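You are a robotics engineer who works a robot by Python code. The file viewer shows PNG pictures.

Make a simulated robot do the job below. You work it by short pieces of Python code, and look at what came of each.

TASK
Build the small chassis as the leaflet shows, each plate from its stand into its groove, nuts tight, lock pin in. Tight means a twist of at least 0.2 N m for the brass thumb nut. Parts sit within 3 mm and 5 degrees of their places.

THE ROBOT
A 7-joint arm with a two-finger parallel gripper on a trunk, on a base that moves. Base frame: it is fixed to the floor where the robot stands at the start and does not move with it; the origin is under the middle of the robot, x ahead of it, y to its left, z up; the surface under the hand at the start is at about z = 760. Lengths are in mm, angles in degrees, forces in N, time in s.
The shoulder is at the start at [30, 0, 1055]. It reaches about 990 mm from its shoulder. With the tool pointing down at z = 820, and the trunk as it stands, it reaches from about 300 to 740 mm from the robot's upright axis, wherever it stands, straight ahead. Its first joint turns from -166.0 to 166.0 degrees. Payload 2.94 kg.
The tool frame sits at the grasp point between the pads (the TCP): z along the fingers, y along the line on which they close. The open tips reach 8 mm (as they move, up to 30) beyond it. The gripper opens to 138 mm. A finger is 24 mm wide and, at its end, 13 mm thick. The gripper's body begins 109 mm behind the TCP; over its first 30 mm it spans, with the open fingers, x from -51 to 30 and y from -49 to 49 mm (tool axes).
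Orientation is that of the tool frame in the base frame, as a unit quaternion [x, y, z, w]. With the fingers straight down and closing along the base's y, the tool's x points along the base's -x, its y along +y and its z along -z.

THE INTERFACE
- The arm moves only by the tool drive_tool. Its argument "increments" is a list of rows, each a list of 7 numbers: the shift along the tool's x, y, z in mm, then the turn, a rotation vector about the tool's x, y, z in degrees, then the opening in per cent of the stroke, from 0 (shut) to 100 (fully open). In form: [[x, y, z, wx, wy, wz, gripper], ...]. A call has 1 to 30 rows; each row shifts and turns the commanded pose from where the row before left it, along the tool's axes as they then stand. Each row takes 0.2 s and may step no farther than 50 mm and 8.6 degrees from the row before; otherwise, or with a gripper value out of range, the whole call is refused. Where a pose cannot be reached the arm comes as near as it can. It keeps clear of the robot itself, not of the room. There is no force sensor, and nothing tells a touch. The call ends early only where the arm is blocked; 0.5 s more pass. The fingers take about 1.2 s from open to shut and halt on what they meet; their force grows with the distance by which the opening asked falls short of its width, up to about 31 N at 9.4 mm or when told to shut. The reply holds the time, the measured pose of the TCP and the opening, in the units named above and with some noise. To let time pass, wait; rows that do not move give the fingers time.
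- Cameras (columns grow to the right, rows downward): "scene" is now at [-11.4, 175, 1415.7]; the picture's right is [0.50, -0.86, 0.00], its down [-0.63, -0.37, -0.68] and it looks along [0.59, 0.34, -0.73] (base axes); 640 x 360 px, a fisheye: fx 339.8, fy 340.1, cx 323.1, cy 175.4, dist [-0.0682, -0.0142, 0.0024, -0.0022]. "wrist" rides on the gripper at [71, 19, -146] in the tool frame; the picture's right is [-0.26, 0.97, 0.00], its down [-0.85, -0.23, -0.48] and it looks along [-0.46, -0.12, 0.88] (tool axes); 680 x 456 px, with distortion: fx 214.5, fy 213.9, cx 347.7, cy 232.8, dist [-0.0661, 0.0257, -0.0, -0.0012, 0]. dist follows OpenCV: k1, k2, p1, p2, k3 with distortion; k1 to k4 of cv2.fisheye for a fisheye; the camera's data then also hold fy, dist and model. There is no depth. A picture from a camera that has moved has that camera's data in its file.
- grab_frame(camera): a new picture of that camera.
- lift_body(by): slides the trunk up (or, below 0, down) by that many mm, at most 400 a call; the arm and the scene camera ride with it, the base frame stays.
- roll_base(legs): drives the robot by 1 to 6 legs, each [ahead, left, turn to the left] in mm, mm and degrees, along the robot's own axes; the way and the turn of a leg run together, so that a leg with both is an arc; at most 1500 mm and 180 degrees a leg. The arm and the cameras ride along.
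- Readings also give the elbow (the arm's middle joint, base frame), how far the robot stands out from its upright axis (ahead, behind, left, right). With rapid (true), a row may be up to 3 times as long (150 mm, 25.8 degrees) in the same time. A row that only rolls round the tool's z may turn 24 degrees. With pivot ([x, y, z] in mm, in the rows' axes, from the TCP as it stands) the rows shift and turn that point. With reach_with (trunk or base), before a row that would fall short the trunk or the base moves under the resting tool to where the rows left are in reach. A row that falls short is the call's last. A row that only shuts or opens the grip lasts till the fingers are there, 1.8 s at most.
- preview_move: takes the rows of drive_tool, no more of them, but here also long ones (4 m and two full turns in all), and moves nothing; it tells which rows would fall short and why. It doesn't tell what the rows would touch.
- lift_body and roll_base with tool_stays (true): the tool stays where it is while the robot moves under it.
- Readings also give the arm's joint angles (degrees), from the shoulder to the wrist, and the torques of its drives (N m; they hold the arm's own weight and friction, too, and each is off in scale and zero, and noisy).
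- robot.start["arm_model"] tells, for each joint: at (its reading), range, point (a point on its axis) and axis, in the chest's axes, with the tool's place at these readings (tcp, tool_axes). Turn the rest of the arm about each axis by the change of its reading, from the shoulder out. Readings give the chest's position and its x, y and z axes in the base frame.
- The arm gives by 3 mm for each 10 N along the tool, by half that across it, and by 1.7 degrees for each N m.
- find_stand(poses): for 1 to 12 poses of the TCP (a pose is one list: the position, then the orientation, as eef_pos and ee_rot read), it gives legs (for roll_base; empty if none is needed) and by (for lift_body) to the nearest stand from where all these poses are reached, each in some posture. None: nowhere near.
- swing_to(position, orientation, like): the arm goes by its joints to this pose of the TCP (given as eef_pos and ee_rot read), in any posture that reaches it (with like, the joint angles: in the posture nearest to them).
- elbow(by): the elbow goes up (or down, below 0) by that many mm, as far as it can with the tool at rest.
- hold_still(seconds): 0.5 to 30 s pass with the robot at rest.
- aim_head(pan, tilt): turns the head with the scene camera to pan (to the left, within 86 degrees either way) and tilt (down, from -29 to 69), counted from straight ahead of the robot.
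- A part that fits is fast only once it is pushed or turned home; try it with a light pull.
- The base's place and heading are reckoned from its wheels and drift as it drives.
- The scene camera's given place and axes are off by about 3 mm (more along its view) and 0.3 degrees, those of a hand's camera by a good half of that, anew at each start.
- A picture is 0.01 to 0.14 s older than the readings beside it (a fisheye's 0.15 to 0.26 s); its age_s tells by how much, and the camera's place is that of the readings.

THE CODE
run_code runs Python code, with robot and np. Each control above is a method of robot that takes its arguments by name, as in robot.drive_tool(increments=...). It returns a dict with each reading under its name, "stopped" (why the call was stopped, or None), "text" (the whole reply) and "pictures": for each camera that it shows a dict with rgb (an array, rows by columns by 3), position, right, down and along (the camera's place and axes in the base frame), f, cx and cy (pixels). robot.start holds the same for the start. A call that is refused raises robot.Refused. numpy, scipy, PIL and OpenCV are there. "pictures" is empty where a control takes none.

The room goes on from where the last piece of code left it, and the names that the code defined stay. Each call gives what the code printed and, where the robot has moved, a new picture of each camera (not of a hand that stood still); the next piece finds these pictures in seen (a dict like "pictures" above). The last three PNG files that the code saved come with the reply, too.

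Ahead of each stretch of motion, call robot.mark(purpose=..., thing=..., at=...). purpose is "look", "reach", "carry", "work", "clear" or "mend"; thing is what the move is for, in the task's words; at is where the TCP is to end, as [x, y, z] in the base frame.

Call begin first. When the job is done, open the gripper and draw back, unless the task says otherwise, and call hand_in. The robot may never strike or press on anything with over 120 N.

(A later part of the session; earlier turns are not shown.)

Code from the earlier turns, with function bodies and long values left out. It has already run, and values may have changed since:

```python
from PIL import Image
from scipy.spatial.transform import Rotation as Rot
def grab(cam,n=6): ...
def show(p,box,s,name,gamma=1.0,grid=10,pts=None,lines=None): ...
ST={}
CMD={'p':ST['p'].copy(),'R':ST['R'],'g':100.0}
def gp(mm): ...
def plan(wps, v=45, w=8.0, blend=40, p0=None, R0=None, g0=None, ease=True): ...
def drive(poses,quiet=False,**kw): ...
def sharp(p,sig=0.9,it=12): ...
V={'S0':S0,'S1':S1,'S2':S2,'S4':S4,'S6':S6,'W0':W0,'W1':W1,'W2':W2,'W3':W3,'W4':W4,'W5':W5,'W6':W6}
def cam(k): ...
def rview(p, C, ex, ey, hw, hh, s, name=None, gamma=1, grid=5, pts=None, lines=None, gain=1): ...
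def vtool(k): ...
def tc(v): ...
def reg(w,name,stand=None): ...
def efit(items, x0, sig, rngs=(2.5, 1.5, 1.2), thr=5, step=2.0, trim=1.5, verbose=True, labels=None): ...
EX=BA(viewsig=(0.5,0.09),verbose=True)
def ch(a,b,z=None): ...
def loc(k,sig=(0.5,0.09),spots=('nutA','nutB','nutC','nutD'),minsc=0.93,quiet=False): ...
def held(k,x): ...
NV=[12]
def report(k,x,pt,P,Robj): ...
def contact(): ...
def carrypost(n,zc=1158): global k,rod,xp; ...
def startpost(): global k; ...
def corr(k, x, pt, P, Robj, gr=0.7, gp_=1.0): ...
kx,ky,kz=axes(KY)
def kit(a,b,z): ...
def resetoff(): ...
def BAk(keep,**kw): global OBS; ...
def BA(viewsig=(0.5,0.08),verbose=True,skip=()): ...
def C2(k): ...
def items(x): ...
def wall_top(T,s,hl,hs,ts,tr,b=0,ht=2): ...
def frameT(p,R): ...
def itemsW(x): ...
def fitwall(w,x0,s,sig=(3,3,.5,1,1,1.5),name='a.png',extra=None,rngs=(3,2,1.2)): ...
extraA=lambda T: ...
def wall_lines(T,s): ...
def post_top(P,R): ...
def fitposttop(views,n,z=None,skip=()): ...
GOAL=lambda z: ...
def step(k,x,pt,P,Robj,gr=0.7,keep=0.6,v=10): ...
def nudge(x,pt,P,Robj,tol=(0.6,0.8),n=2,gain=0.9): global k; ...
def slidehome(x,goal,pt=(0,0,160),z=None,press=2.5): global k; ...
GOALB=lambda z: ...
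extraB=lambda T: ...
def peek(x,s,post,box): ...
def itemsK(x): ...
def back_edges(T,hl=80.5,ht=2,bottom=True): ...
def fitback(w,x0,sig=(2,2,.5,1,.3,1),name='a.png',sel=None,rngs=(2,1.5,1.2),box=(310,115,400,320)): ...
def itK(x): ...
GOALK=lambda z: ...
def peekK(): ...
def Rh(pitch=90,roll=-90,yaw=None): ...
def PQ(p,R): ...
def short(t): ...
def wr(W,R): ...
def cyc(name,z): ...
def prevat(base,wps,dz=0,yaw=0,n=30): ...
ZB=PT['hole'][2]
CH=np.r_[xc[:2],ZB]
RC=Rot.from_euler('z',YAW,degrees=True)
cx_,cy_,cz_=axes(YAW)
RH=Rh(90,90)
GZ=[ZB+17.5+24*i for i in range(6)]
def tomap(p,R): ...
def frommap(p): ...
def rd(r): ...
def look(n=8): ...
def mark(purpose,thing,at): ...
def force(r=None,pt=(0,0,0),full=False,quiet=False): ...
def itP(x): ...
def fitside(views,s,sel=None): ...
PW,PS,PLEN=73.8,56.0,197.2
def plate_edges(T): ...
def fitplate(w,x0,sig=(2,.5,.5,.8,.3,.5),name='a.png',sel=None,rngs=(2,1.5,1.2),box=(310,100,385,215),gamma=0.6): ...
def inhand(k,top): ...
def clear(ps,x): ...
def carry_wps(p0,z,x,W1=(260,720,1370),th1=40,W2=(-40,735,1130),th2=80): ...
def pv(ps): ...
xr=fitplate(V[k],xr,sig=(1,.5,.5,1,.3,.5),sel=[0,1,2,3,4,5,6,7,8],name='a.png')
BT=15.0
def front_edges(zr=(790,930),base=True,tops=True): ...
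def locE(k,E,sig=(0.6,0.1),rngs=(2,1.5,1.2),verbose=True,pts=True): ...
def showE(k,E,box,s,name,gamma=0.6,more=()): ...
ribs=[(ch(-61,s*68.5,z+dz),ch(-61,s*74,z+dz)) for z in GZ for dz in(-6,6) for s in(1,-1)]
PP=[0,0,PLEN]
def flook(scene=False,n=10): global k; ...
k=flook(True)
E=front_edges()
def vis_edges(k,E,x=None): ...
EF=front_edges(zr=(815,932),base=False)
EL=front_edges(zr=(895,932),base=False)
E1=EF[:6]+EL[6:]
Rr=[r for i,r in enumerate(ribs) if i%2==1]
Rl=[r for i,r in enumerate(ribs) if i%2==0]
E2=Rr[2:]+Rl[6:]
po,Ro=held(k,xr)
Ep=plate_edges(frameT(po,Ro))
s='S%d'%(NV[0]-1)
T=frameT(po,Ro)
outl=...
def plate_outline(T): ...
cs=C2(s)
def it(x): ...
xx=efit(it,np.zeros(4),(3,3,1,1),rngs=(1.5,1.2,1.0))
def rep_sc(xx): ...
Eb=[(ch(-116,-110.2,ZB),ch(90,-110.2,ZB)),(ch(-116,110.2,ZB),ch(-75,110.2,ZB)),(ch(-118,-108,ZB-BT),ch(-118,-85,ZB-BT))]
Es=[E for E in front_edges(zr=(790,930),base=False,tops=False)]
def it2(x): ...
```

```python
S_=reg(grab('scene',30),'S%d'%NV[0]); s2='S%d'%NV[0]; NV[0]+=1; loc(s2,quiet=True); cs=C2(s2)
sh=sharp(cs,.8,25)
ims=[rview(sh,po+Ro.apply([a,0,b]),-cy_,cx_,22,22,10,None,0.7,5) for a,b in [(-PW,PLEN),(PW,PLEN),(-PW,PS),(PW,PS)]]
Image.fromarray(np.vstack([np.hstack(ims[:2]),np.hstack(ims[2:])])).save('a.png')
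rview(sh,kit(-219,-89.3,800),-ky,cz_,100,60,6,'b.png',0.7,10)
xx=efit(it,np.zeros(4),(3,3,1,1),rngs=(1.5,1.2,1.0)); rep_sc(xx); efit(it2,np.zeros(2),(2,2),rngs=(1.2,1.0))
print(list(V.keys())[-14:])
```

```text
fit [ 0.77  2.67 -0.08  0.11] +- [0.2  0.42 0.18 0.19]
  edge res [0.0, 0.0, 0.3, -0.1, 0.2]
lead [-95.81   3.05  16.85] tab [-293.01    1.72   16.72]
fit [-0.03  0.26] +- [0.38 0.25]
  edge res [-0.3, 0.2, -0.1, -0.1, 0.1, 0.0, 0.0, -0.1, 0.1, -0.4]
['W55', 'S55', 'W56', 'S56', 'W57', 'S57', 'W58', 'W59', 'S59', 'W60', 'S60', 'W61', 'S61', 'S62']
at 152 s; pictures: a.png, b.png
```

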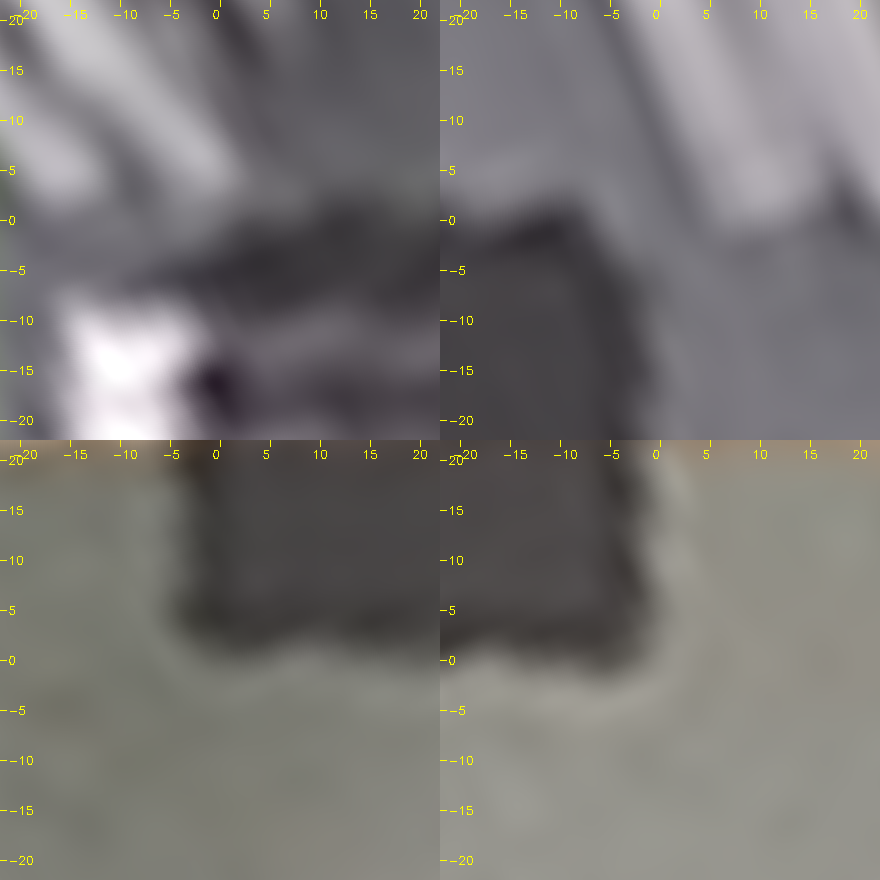

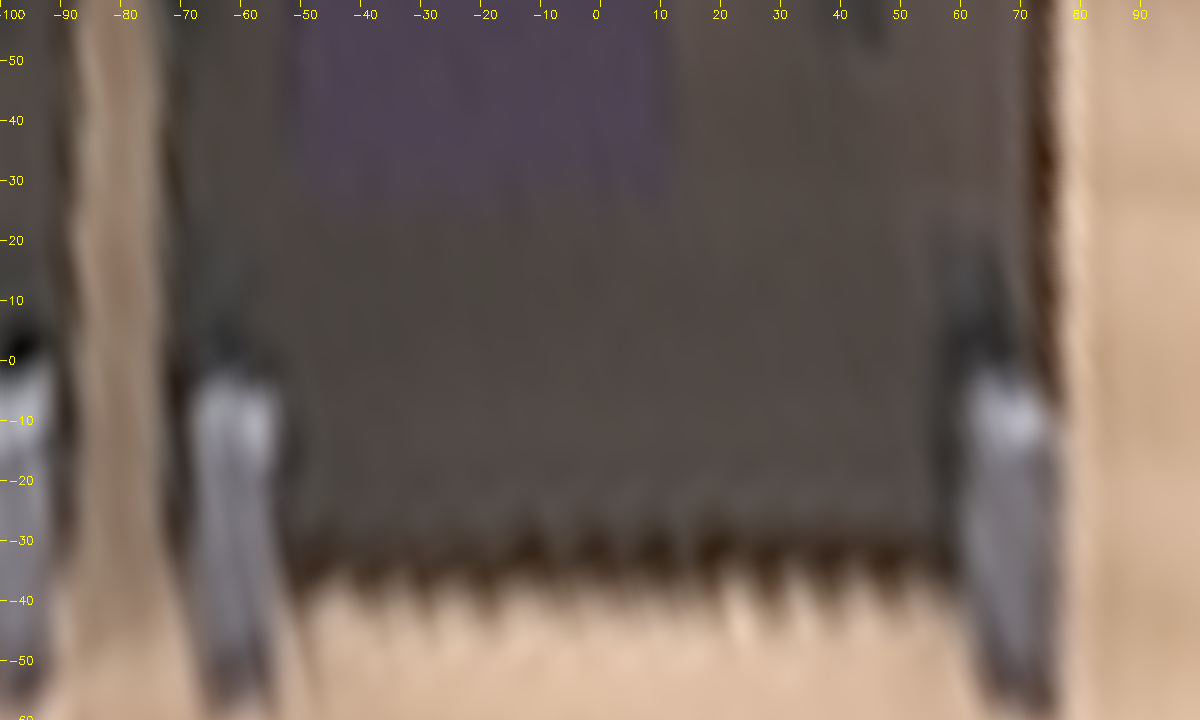

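```python
EX[k][:3]+=1.3*cy_
report(k,xr,PP,ch(-100,0,GZ[0]),RH)
p1,R1=corr(k,xr,PP,ch(-92,0,GZ[0]+0.3),RH,gr=0.7)
p2=p1+22*cx_
ps=plan([(p1,R1,0,8),(p2,R1,0,10)],blend=3); print(len(ps),pv(ps))
mark('carry','red plate',ch(-129,0,GZ[0]))
drive(ps); contact(); force(pt=(0,0,200))
k=flook(True); s='S%d'%(NV[0]-1)
x=locE(k,E1+E2,sig=(2,0.25),rngs=(2.5,1.5,1.2))
report(k,xr,PP,ch(-70,0,GZ[0]),RH)
po,Ro=held(k,xr); Ep=plate_edges(frameT(po,Ro)); cs=C2(s)
xx=efit(it,np.zeros(4),(3,3,1,1),rngs=(1.5,1.2,1.0)); rep_sc(xx)
showE(k,E1+E2,(225,65,385,250),6,'a.png',0.6,more=Ep)
rview(sharp(cs,.9,10),ch(-110,0,GZ[0]+2),-cy_,cx_,115,130,4,'b.png',0.7,10)
```

```text
err (chassis axes) [ 3.41  1.96 -0.65] tilt [ 0.18 -0.04  0.47]
4 OK
t 153.2 p [128.57 686.94 797.  ] dp [ 2.52 -1.5  -1.71] dR [-0.21  0.22  0.  ] gap 4.5 q [-60.3, 88.1, 5.1, 99.6, -72.9, 93.8, 99.0] tq [0.2, -17.97, -1.68, 0.63, 0.46, 2.22, -0.07] chest [-10.4, 332.1, 1162.3]
force on tool (chassis axes) [ 1.4  0.2 -1.5] moment [-0.01  0.03 -0.06] dtq [0.11 0.04 0.29 0.21 0.13 0.75 0.02]
fit [ 1.27 -0.21  1.06 -0.1  -0.13 -0.02] +- [0.74 0.98 1.18 0.08 0.19 0.16]
  edge res [-1.0, -0.0, None, 0.1, 0.1, -0.4, -0.0, -0.6, 0.3, -0.0, 0.1, None, -0.0, 0.6, -0.1, 0.3, -0.1, 0.0, -0.0, -0.6, -0.2, -0.8, -0.1, -0.6, 0.1, 0.3, 0.1]
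err (chassis axes) [ 0.62 -2.09  1.46] tilt [-0.18  0.03  0.07]
fit [ 0.96  3.04 -0.56 -0.14] +- [0.22 0.43 0.19 0.2 ]
  edge res [0.0, 0.0, 0.4, -0.0, 0.2]
lead [-68.42  -0.97  18.96] tab [-265.62    0.69   19.07]
at 153 s; pictures: scene, wrist, a.png, b.png
```

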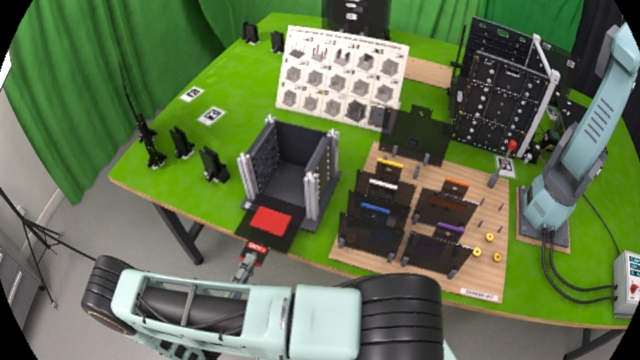

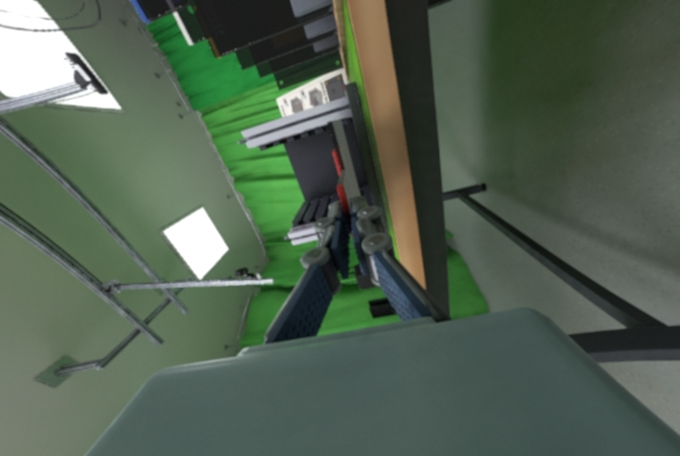

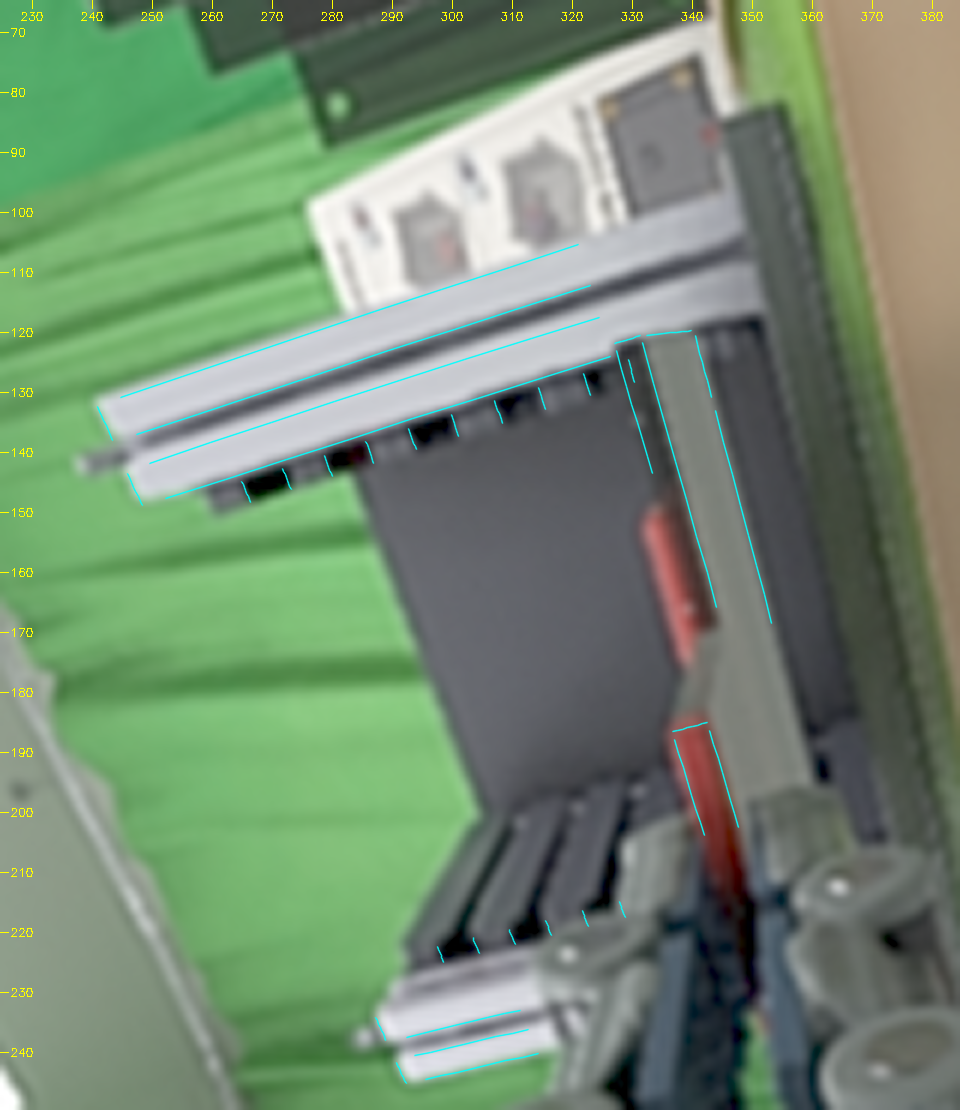

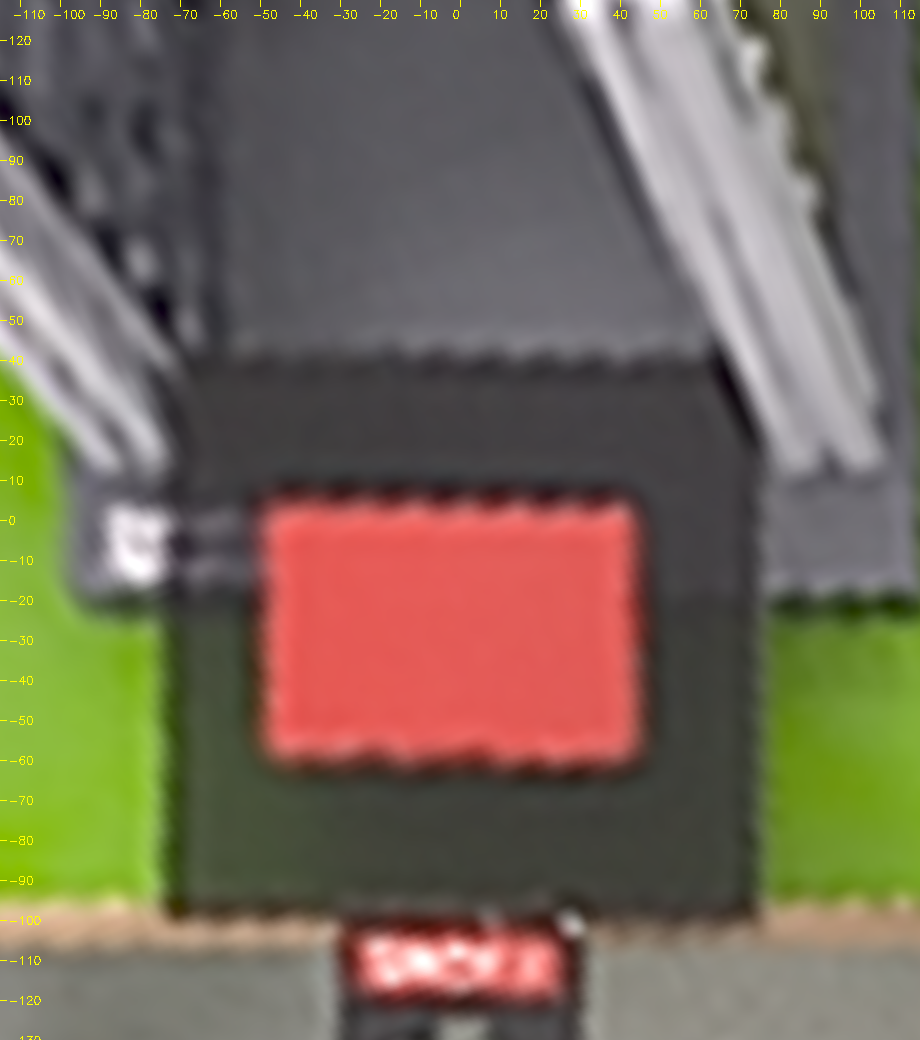

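```python
p1=CMD['p']+RC.apply([8,0.5,-0.6]); p2=p1+28*cx_
drive(plan([(p1,None,0,8),(p2,None,0,10)],blend=3)); contact(); force(pt=(0,0,200))
k=flook(True); s='S%d'%(NV[0]-1)
x=locE(k,E1+E2[:-4]+Rl[8:][-2:],sig=(2,0.25),rngs=(2.5,1.5,1.2))
report(k,xr,PP,ch(-33,0,GZ[0]),RH)
po,Ro=held(k,xr); Ep=plate_edges(frameT(po,Ro)); cs=C2(s)
showE(k,E1+E2,(215,60,385,265),5,'a.png',0.6,more=Ep)
rview(sharp(cs,.9,10),ch(-90,0,GZ[0]+2),-cy_,cx_,115,130,4,'b.png',0.7,10)
```

```text
t 154.4 p [164.06 691.4  795.6 ] dp [ 2.14 -0.25 -2.51] dR [-0.33  0.33  0.23] gap 4.5 q [-57.9, 88.0, 2.0, 101.4, -76.0, 90.6, 99.7] tq [0.75, -18.05, -2.8, 0.47, 0.78, 2.48, -0.02] chest [-10.3, 332.3, 1162.2]
force on tool (chassis axes) [ 1.1  0.4 -2.1] moment [-0.07  0.03  0.09] dtq [ 0.66 -0.17 -0.2  -0.08  0.42  1.02  0.07]
fit [ 2.24 -0.44  0.85 -0.03 -0.08 -0.05] +- [0.71 0.83 1.09 0.09 0.2  0.15]
  edge res [-1.1, -0.0, None, 0.1, 0.1, -0.2, -0.2, -0.8, 0.4, -0.2, -0.1, 1.1, -0.0, 0.6, -0.2, 0.1, -0.2, 0.2, -0.3, -0.1, -0.3, None, None, 0.2, 0.3]
err (chassis axes) [ 0.15 -1.07  0.17] tilt [-0.3   0.25  0.17]
at 154 s; pictures: scene, wrist, a.png, b.png
```

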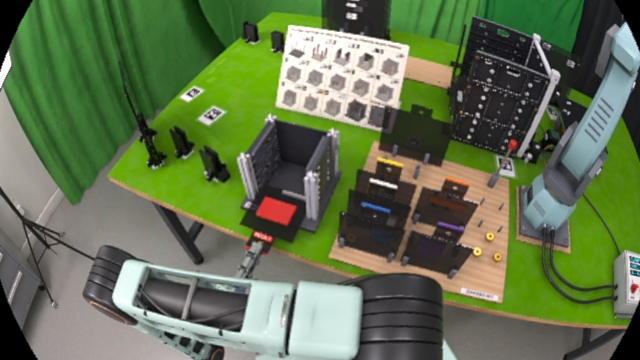

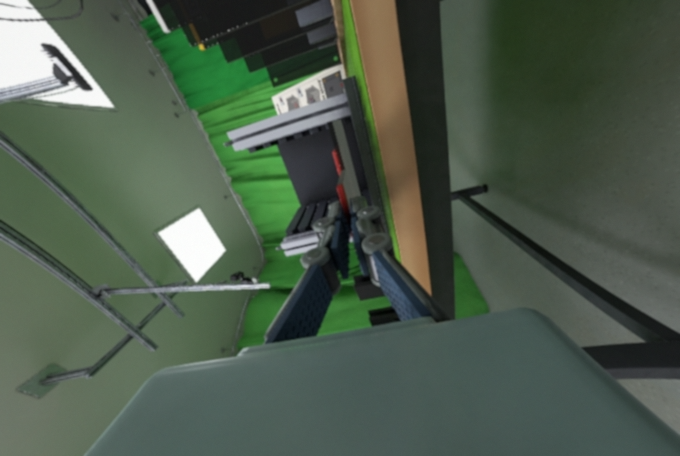

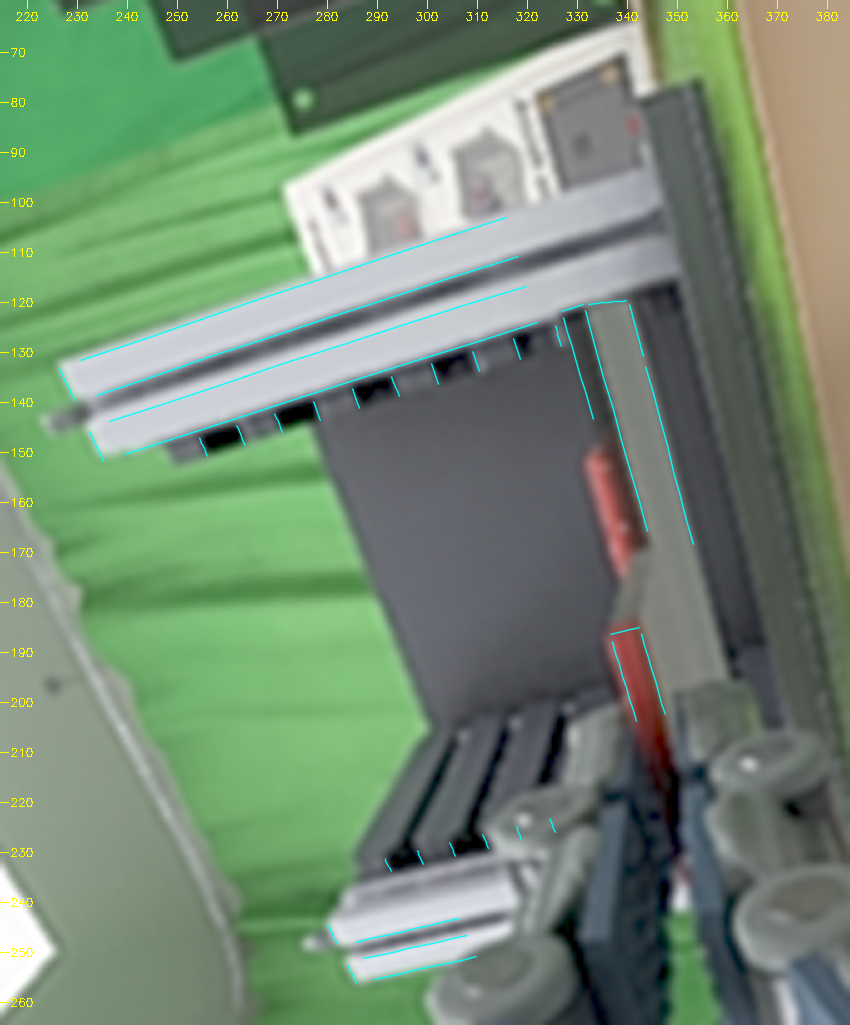

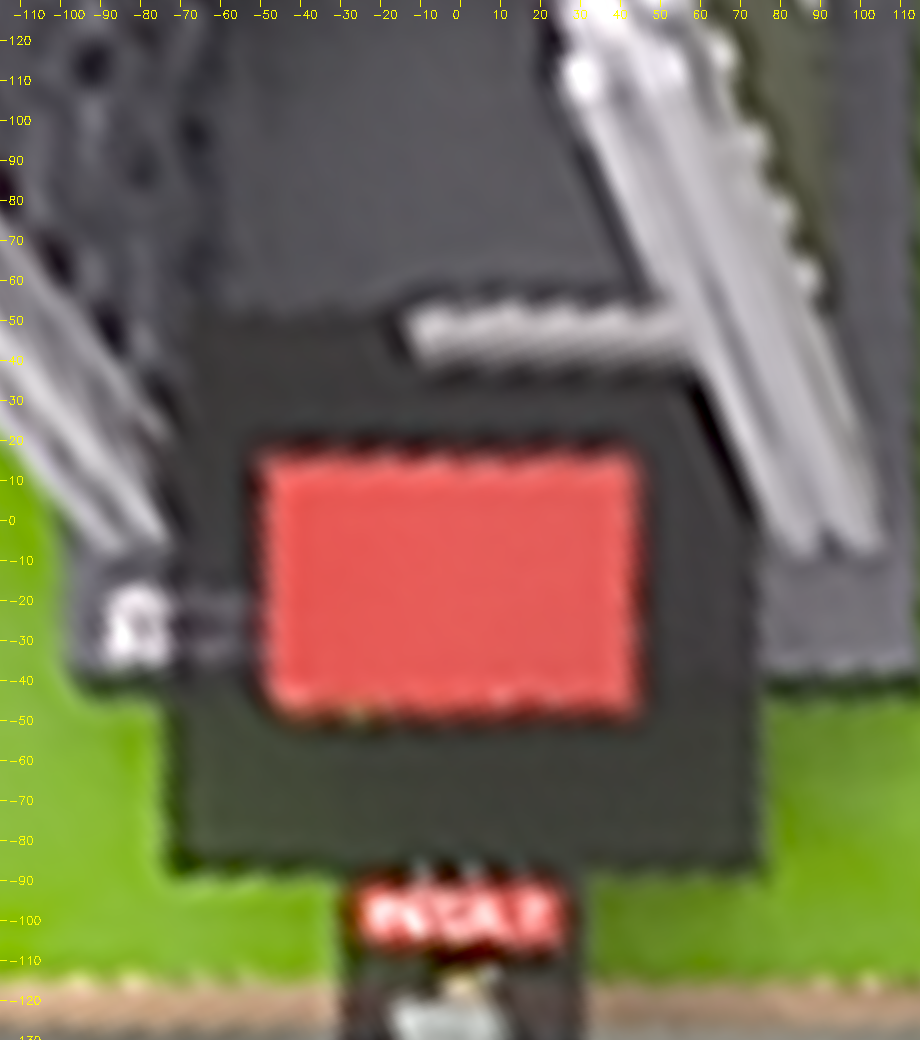

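```python
t=tc(V[k])
rview(sharp(t,.9,8),np.array([12,0,-35.]),np.array([0,1.,0]),np.array([0,0,1.]),60,75,6,'a.png',0.6,10)
print(vtool(k)[0], RC.inv().apply(vtool(k)[0]-CH))
```

```text
[167.08 690.13 797.22] [-235.19   -2.3    18.8 ]
at 154 s; pictures: a.png
```

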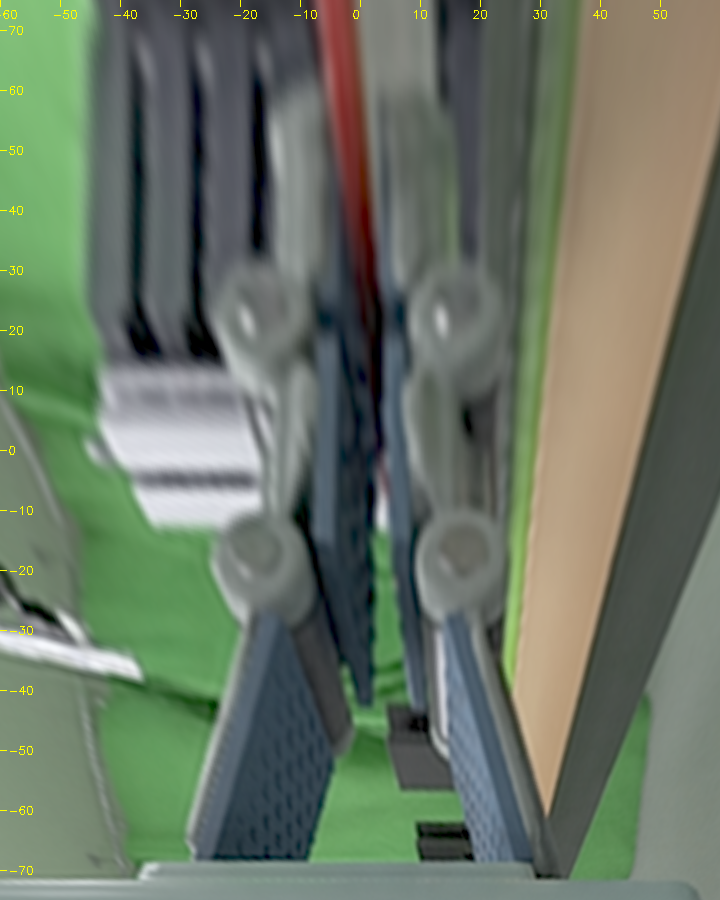

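```python
p2=CMD['p']+RC.apply([95,0.4,-0.3])
drive(plan([(p2,None,0,16)])); contact(); force(pt=(0,0,100))
k=flook(True); s='S%d'%(NV[0]-1)
ER=front_edges(zr=(812,932),base=False)[:6]
x=locE(k,ER+Rr[2:]+EL[6:],sig=(2,0.25),rngs=(3,1.5,1.2))
report(k,xr,PP,ch(62,0,GZ[0]),RH)
po,Ro=held(k,xr); Ep=plate_edges(frameT(po,Ro)); cs=C2(s)
showE(k,ER+Rr+EL[6:],(150,30,400,320),4,'a.png',0.6,more=Ep)
rview(sharp(cs,.9,10),ch(-30,0,GZ[0]+2),-cy_,cx_,115,130,4,'b.png',0.7,10)
```

```text
t 156.2 p [257.01 699.14 795.8 ] dp [ 0.4  -0.07 -2.01] dR [-0.16  0.39 -0.17] gap 4.7 q [-51.6, 88.4, -6.3, 103.0, -83.6, 83.3, 100.8] tq [0.95, -17.99, -5.87, 0.85, 1.02, 3.41, 0.09] chest [-10.2, 332.4, 1162.3]
force on tool (chassis axes) [ 0.3  0.8 -4.9] moment [-0.16  0.13 -0.01] dtq [ 0.86 -0.16 -1.64  0.29  0.63  1.95  0.18]
fit [ 2.76  1.02  1.66  0.06 -0.18 -0.35] +- [0.65 0.53 0.77 0.08 0.21 0.12]
  edge res [-0.1, 1.1, None, 0.5, 0.2, -0.3, None, 0.5, 0.8, 0.4, -0.1, 0.0, -0.8, -0.2, -0.9, -0.2, -0.3, None, 0.3, 0.2, -0.0]
err (chassis axes) [-0.5  -1.06  1.41] tilt [-0.06  0.18 -0.47]
at 156 s; pictures: scene, wrist, a.png, b.png
```

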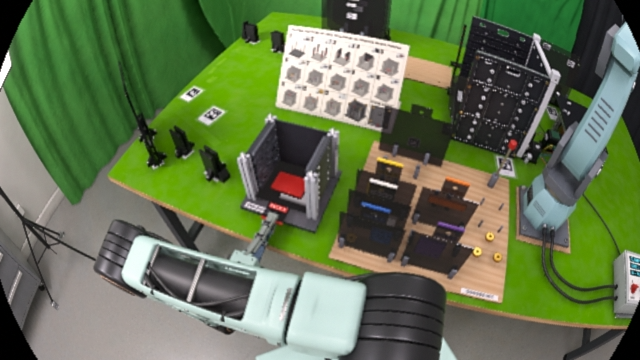

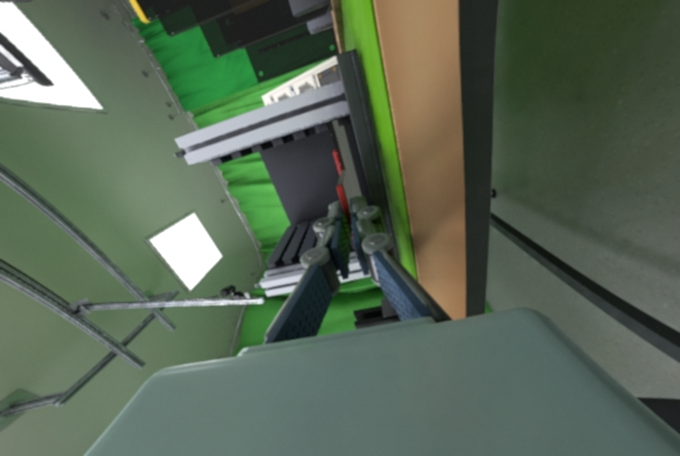

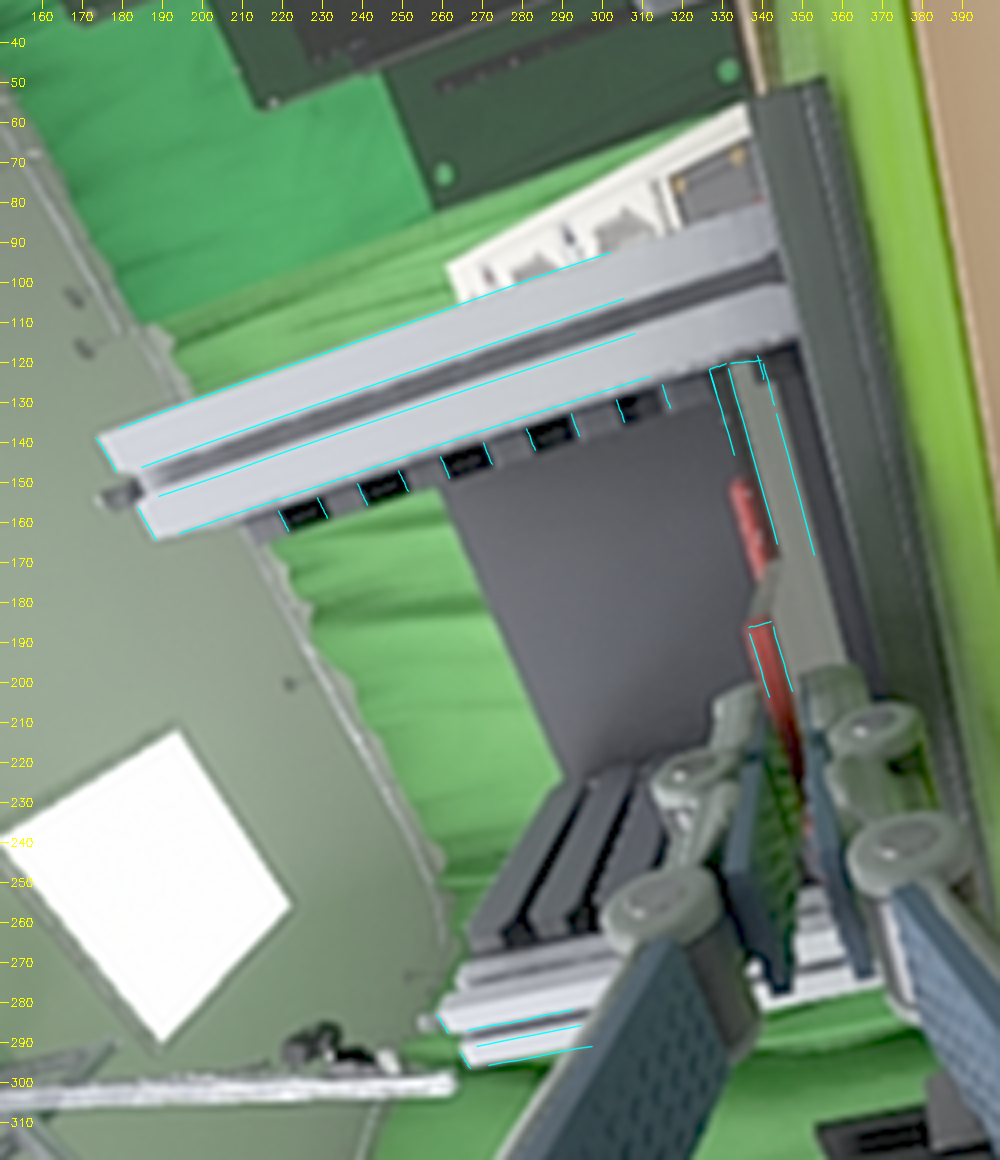

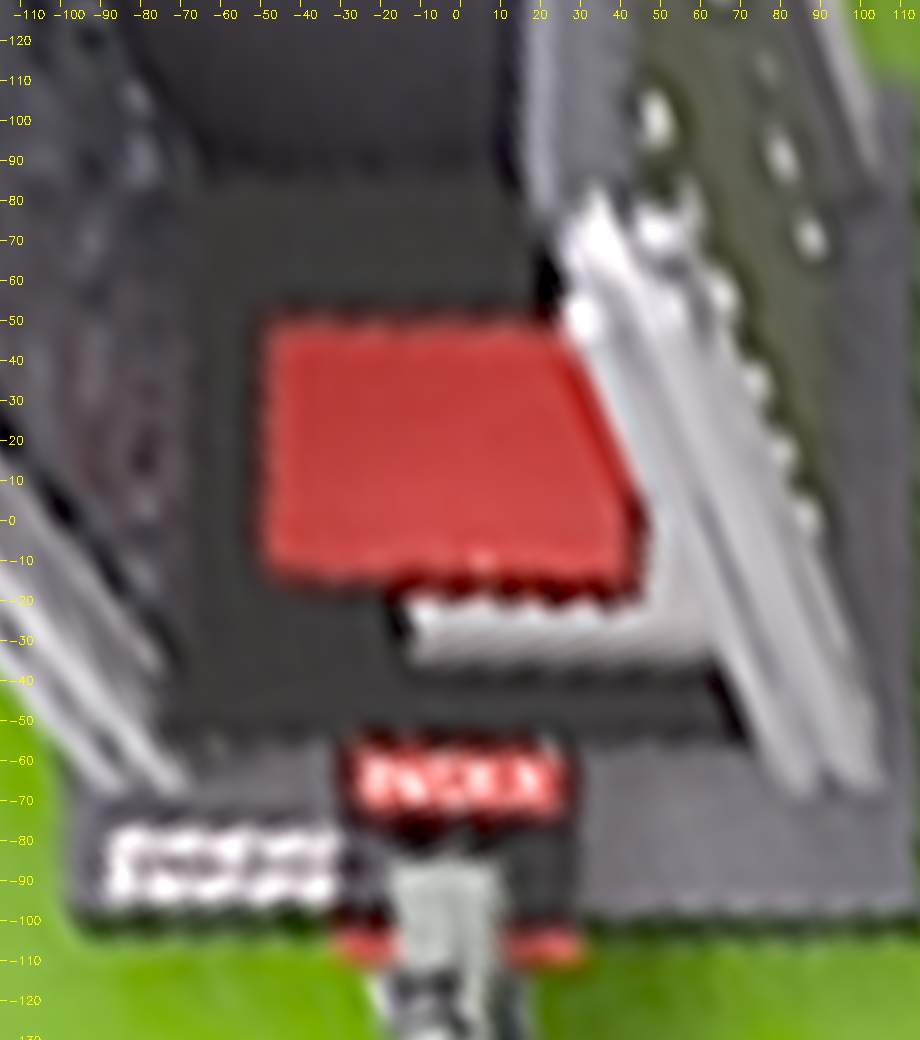

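```python
mark('work','red plate',ch(-129,0,GZ[0]))
p2=CMD['p']+RC.apply([13.5,0,-1.5])
drive(plan([(p2,None,0,6)])); contact(); force(pt=(0,0,100))
k=flook(True); s='S%d'%(NV[0]-1)
x=locE(k,ER+Rr[2:]+EL[6:],sig=(2,0.25),rngs=(4,3,1.5,1.2))
report(k,xr,PP,ch(73,0,GZ[0]),RH)
po,Ro=held(k,xr); Ep=plate_edges(frameT(po,Ro)); cs=C2(s)
showE(k,ER+Rr+EL[6:],(150,30,400,320),4,'a.png',0.6,more=Ep)
rview(sharp(cs,.9,10),ch(-30,0,GZ[0]+2),-cy_,cx_,115,130,4,'b.png',0.7,10)
```

```text
t 157.3 p [271.32 699.78 795.  ] dp [ 1.25 -0.45 -1.31] dR [-0.21  0.1  -0.11] gap 4.7 q [-50.7, 88.9, -7.6, 102.8, -84.8, 82.4, 101.0] tq [0.63, -18.05, -6.15, 1.28, 1.08, 2.99, 0.07] chest [-10.4, 332.4, 1162.3]
force on tool (chassis axes) [-0.   1.3 -4.1] moment [-0.13  0.06 -0.08] dtq [ 0.54 -0.23 -1.67  0.72  0.68  1.53  0.16]
fit [ 3.4   1.53  2.15  0.03 -0.03 -0.36] +- [0.65 0.45 0.7  0.08 0.21 0.1 ]
  edge res [-0.0, 1.1, None, 0.5, 0.2, -0.4, 0.9, 0.2, 0.2, 0.0, -0.6, -0.1, None, -0.1, None, -0.2, 0.0, -0.9, 0.9, 0.1, -1.0]
err (chassis axes) [ 1.45 -1.27  0.54] tilt [-0.1   0.1  -0.43]
at 157 s; pictures: scene, wrist, a.png, b.png
```

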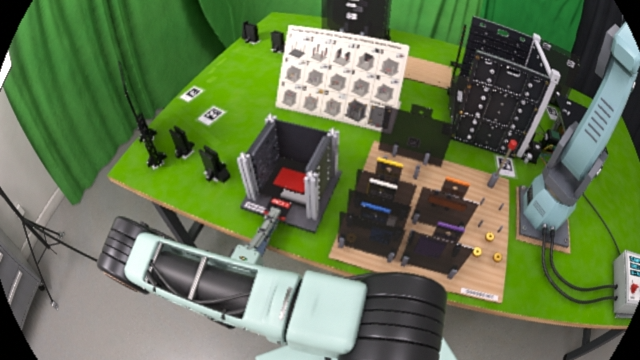

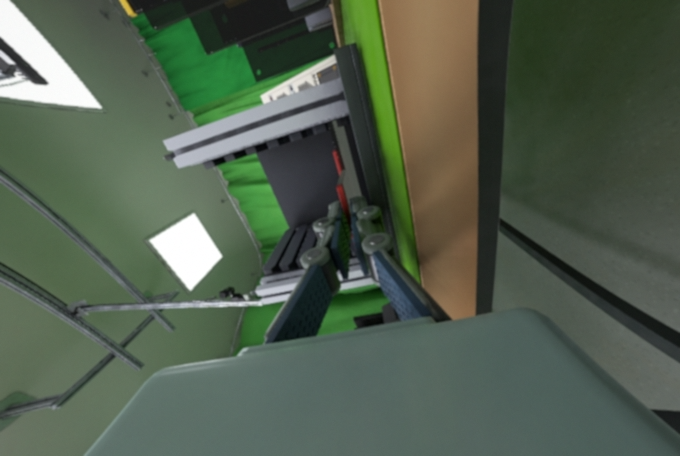

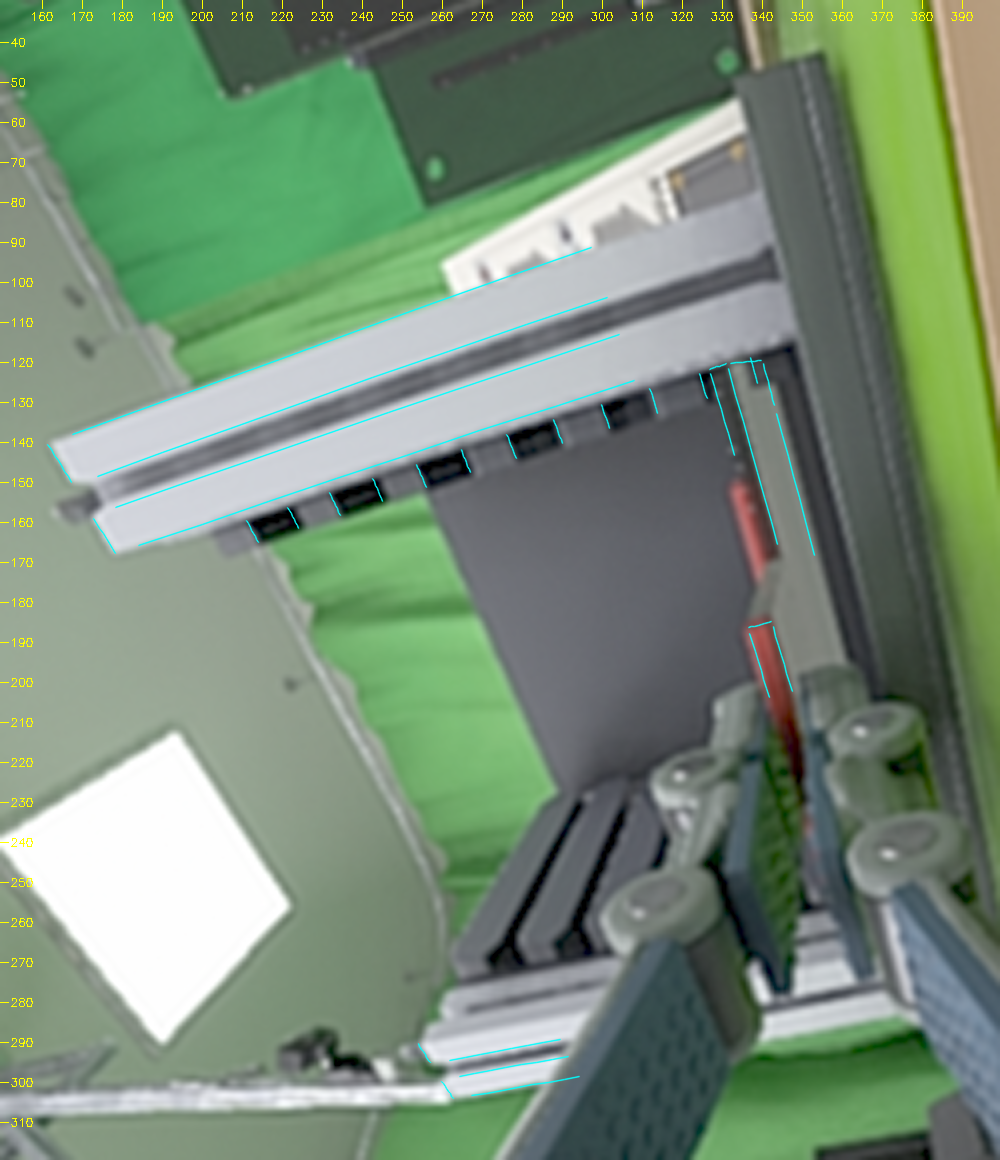

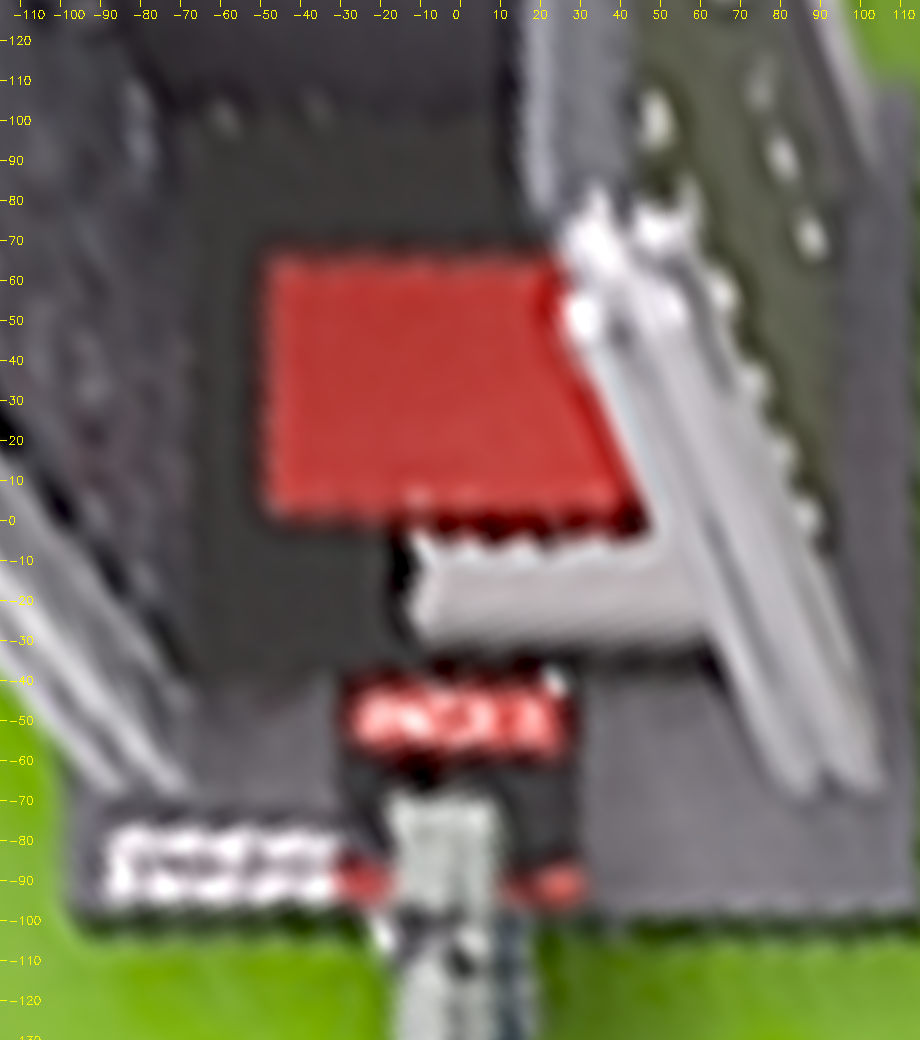

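```python
def rawforce(n=6,pt=(0,0,100)):
    T=np.mean([robot.grab_frame(camera='wrist')['joint torques'] for i in range(n)],0); r=dict(ST['r']); r['joint torques']=T; return force(r,pt=pt)
try: rawforce()
except Exception as e: print(e)
p2=CMD['p']+RC.apply([2.5,0,-0.4])
drive([(p2,CMD['R'],0)]); contact(); force(pt=(0,0,100))
try: rawforce()
except Exception as e: print(e)
k=flook(True); s='S%d'%(NV[0]-1)
x=locE(k,ER+Rr[2:]+EL[6:],sig=(2,0.25),rngs=(4,3,1.5,1.2))
report(k,xr,PP,ch(73,0,GZ[0]),RH)
```

```text
'joint torques'
t 157.9 p [272.63 700.26 793.  ] dp [ 0.07 -0.16 -2.91] dR [-0.32  0.21 -0.12] gap 4.7 q [-50.6, 89.0, -7.7, 102.7, -84.9, 82.3, 100.9] tq [1.47, -17.83, -6.92, 0.02, 0.55, 3.1, 0.04] chest [-10.7, 332.2, 1162.3]
force on tool (chassis axes) [-2.6 -0.7 -3.8] moment [-0.13  0.16  0.08] dtq [ 1.38 -0.01 -2.42 -0.54  0.15  1.64  0.13]
'joint torques'
fit [ 2.47  0.41  1.86  0.06 -0.05 -0.31] +- [0.65 0.45 0.69 0.08 0.21 0.1 ]
  edge res [-0.0, 1.0, None, 0.6, 0.2, -0.4, 1.1, 0.2, 0.2, 0.1, -0.6, -0.1, -1.1, -0.1, None, -0.1, -0.0, -0.9, 0.8, -0.0, 0.3]
err (chassis axes) [ 2.76 -1.12  0.71] tilt [-0.19  0.02 -0.33]
at 158 s; pictures: scene, wrist
```

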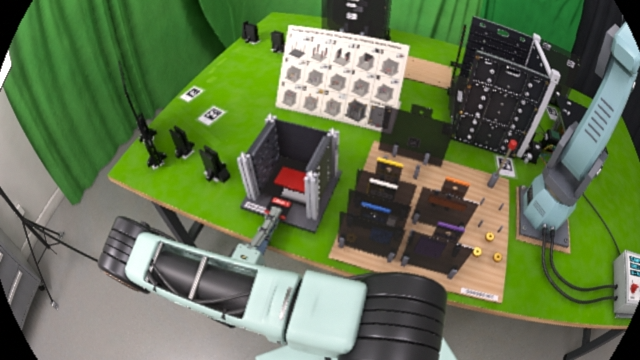

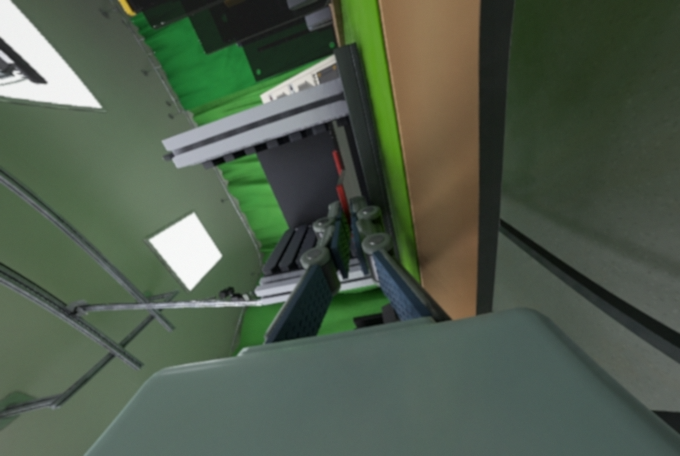

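```python
HOMEr=(CMD['p'].copy(),CMD['R'],k)
mark('clear','red plate',ch(-175,0,GZ[0]))
p0=CMD['p']-1.2*cx_
drive([(p0,CMD['R'],gp(10)),(p0,CMD['R'],gp(10)),(p0,CMD['R'],gp(10))]); contact(); force(pt=(0,0,20))
k=flook(False)
show(sharp(V[k],.9,8),(290,100,420,300),6,'a.png',0.6,10)
```

```text
t 158.6 p [273.32 699.85 795.4 ] dp [ 1.96 -0.48 -0.51] dR [-0.2  -0.01 -0.  ] gap 9.6 q [-50.5, 88.9, -7.8, 102.6, -84.9, 82.3, 100.8] tq [0.47, -15.81, -3.46, 0.0, 0.26, 1.26, -0.1] chest [-10.6, 331.9, 1162.3]
force on tool (chassis axes) [ 0.7 -0.1  1.9] moment [ 0.01  0.23 -0.03] dtq [ 0.38  2.05  1.06 -0.53 -0.13 -0.2  -0.01]
at 159 s; pictures: scene, wrist, a.png
```

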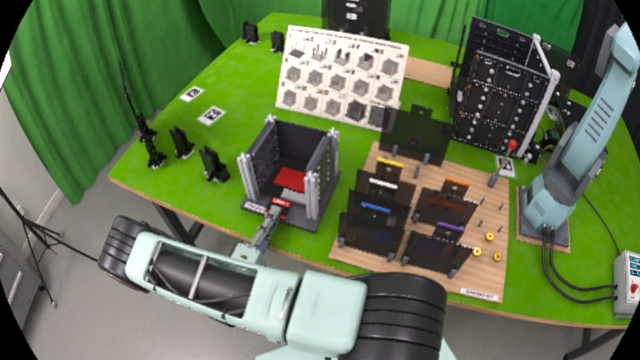

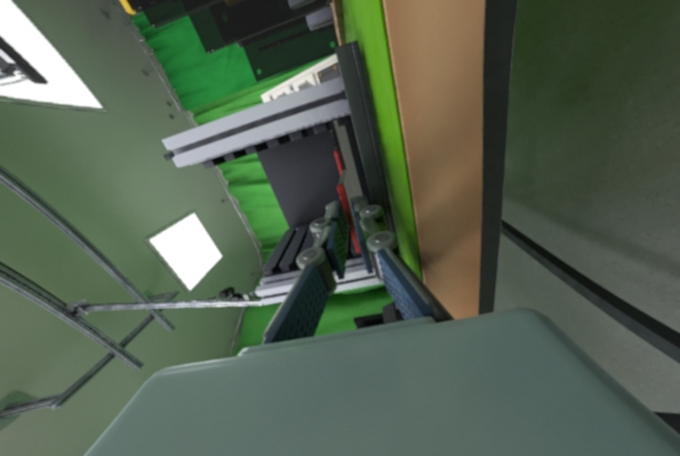

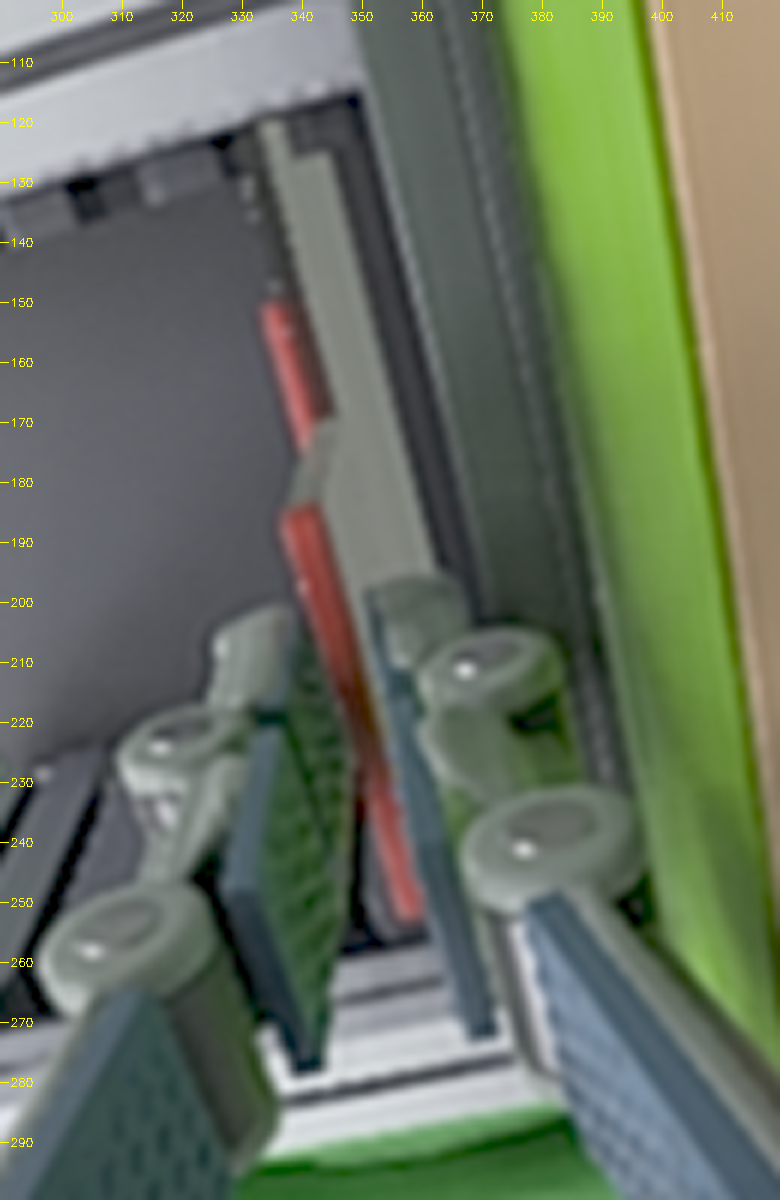

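```python
drive(plan([(CMD['p']-50*cx_+[0,0,0.3],None,gp(10),16)]))
k=flook(True); s='S%d'%(NV[0]-1); cs=C2(s)
rview(sharp(cs,.9,12),ch(-90,0,GZ[0]+1),-cy_,cx_,90,60,7,'a.png',0.7,10,pts=[ch(-98,-0.6,GZ[0]+1),ch(-98,-0.6,ZB)])
x=locE(k,ER+Rr[2:]+EL[6:],sig=(2,0.25),rngs=(4,3,1.5,1.2))
Tm=frameT(ch(-123,0,GZ[0]-1),RH)
showE(k,ER+Rr+EL[6:],(280,80,400,260),7,'b.png',0.6,more=plate_edges(Tm)+[(Tm(-30,-2.2,0),Tm(-30,2.2,0))])
```

```text
t 160.1 p [221.16 696.58 794.9 ] dp [-0.35  0.02 -1.31] dR [-0.27  0.16 -0.06] gap 10.2 q [-54.5, 88.5, -3.6, 102.4, -80.1, 85.7, 100.1] tq [0.09, -16.83, -3.06, 0.27, 0.33, 1.75, -0.09] chest [-10.5, 332.1, 1162.3]
fit [ 2.07 -1.43  1.43 -0.11 -0.08 -0.06] +- [0.66 0.57 0.91 0.08 0.2  0.12]
  edge res [-0.7, -0.1, None, 0.3, 0.0, -0.2, 1.0, 0.1, 0.4, -0.2, 0.0, -0.3, -0.6, -0.3, -1.0, -0.4, -0.1, -0.9, 0.6, -0.1, -0.1]
at 160 s; pictures: scene, wrist, a.png, b.png
```

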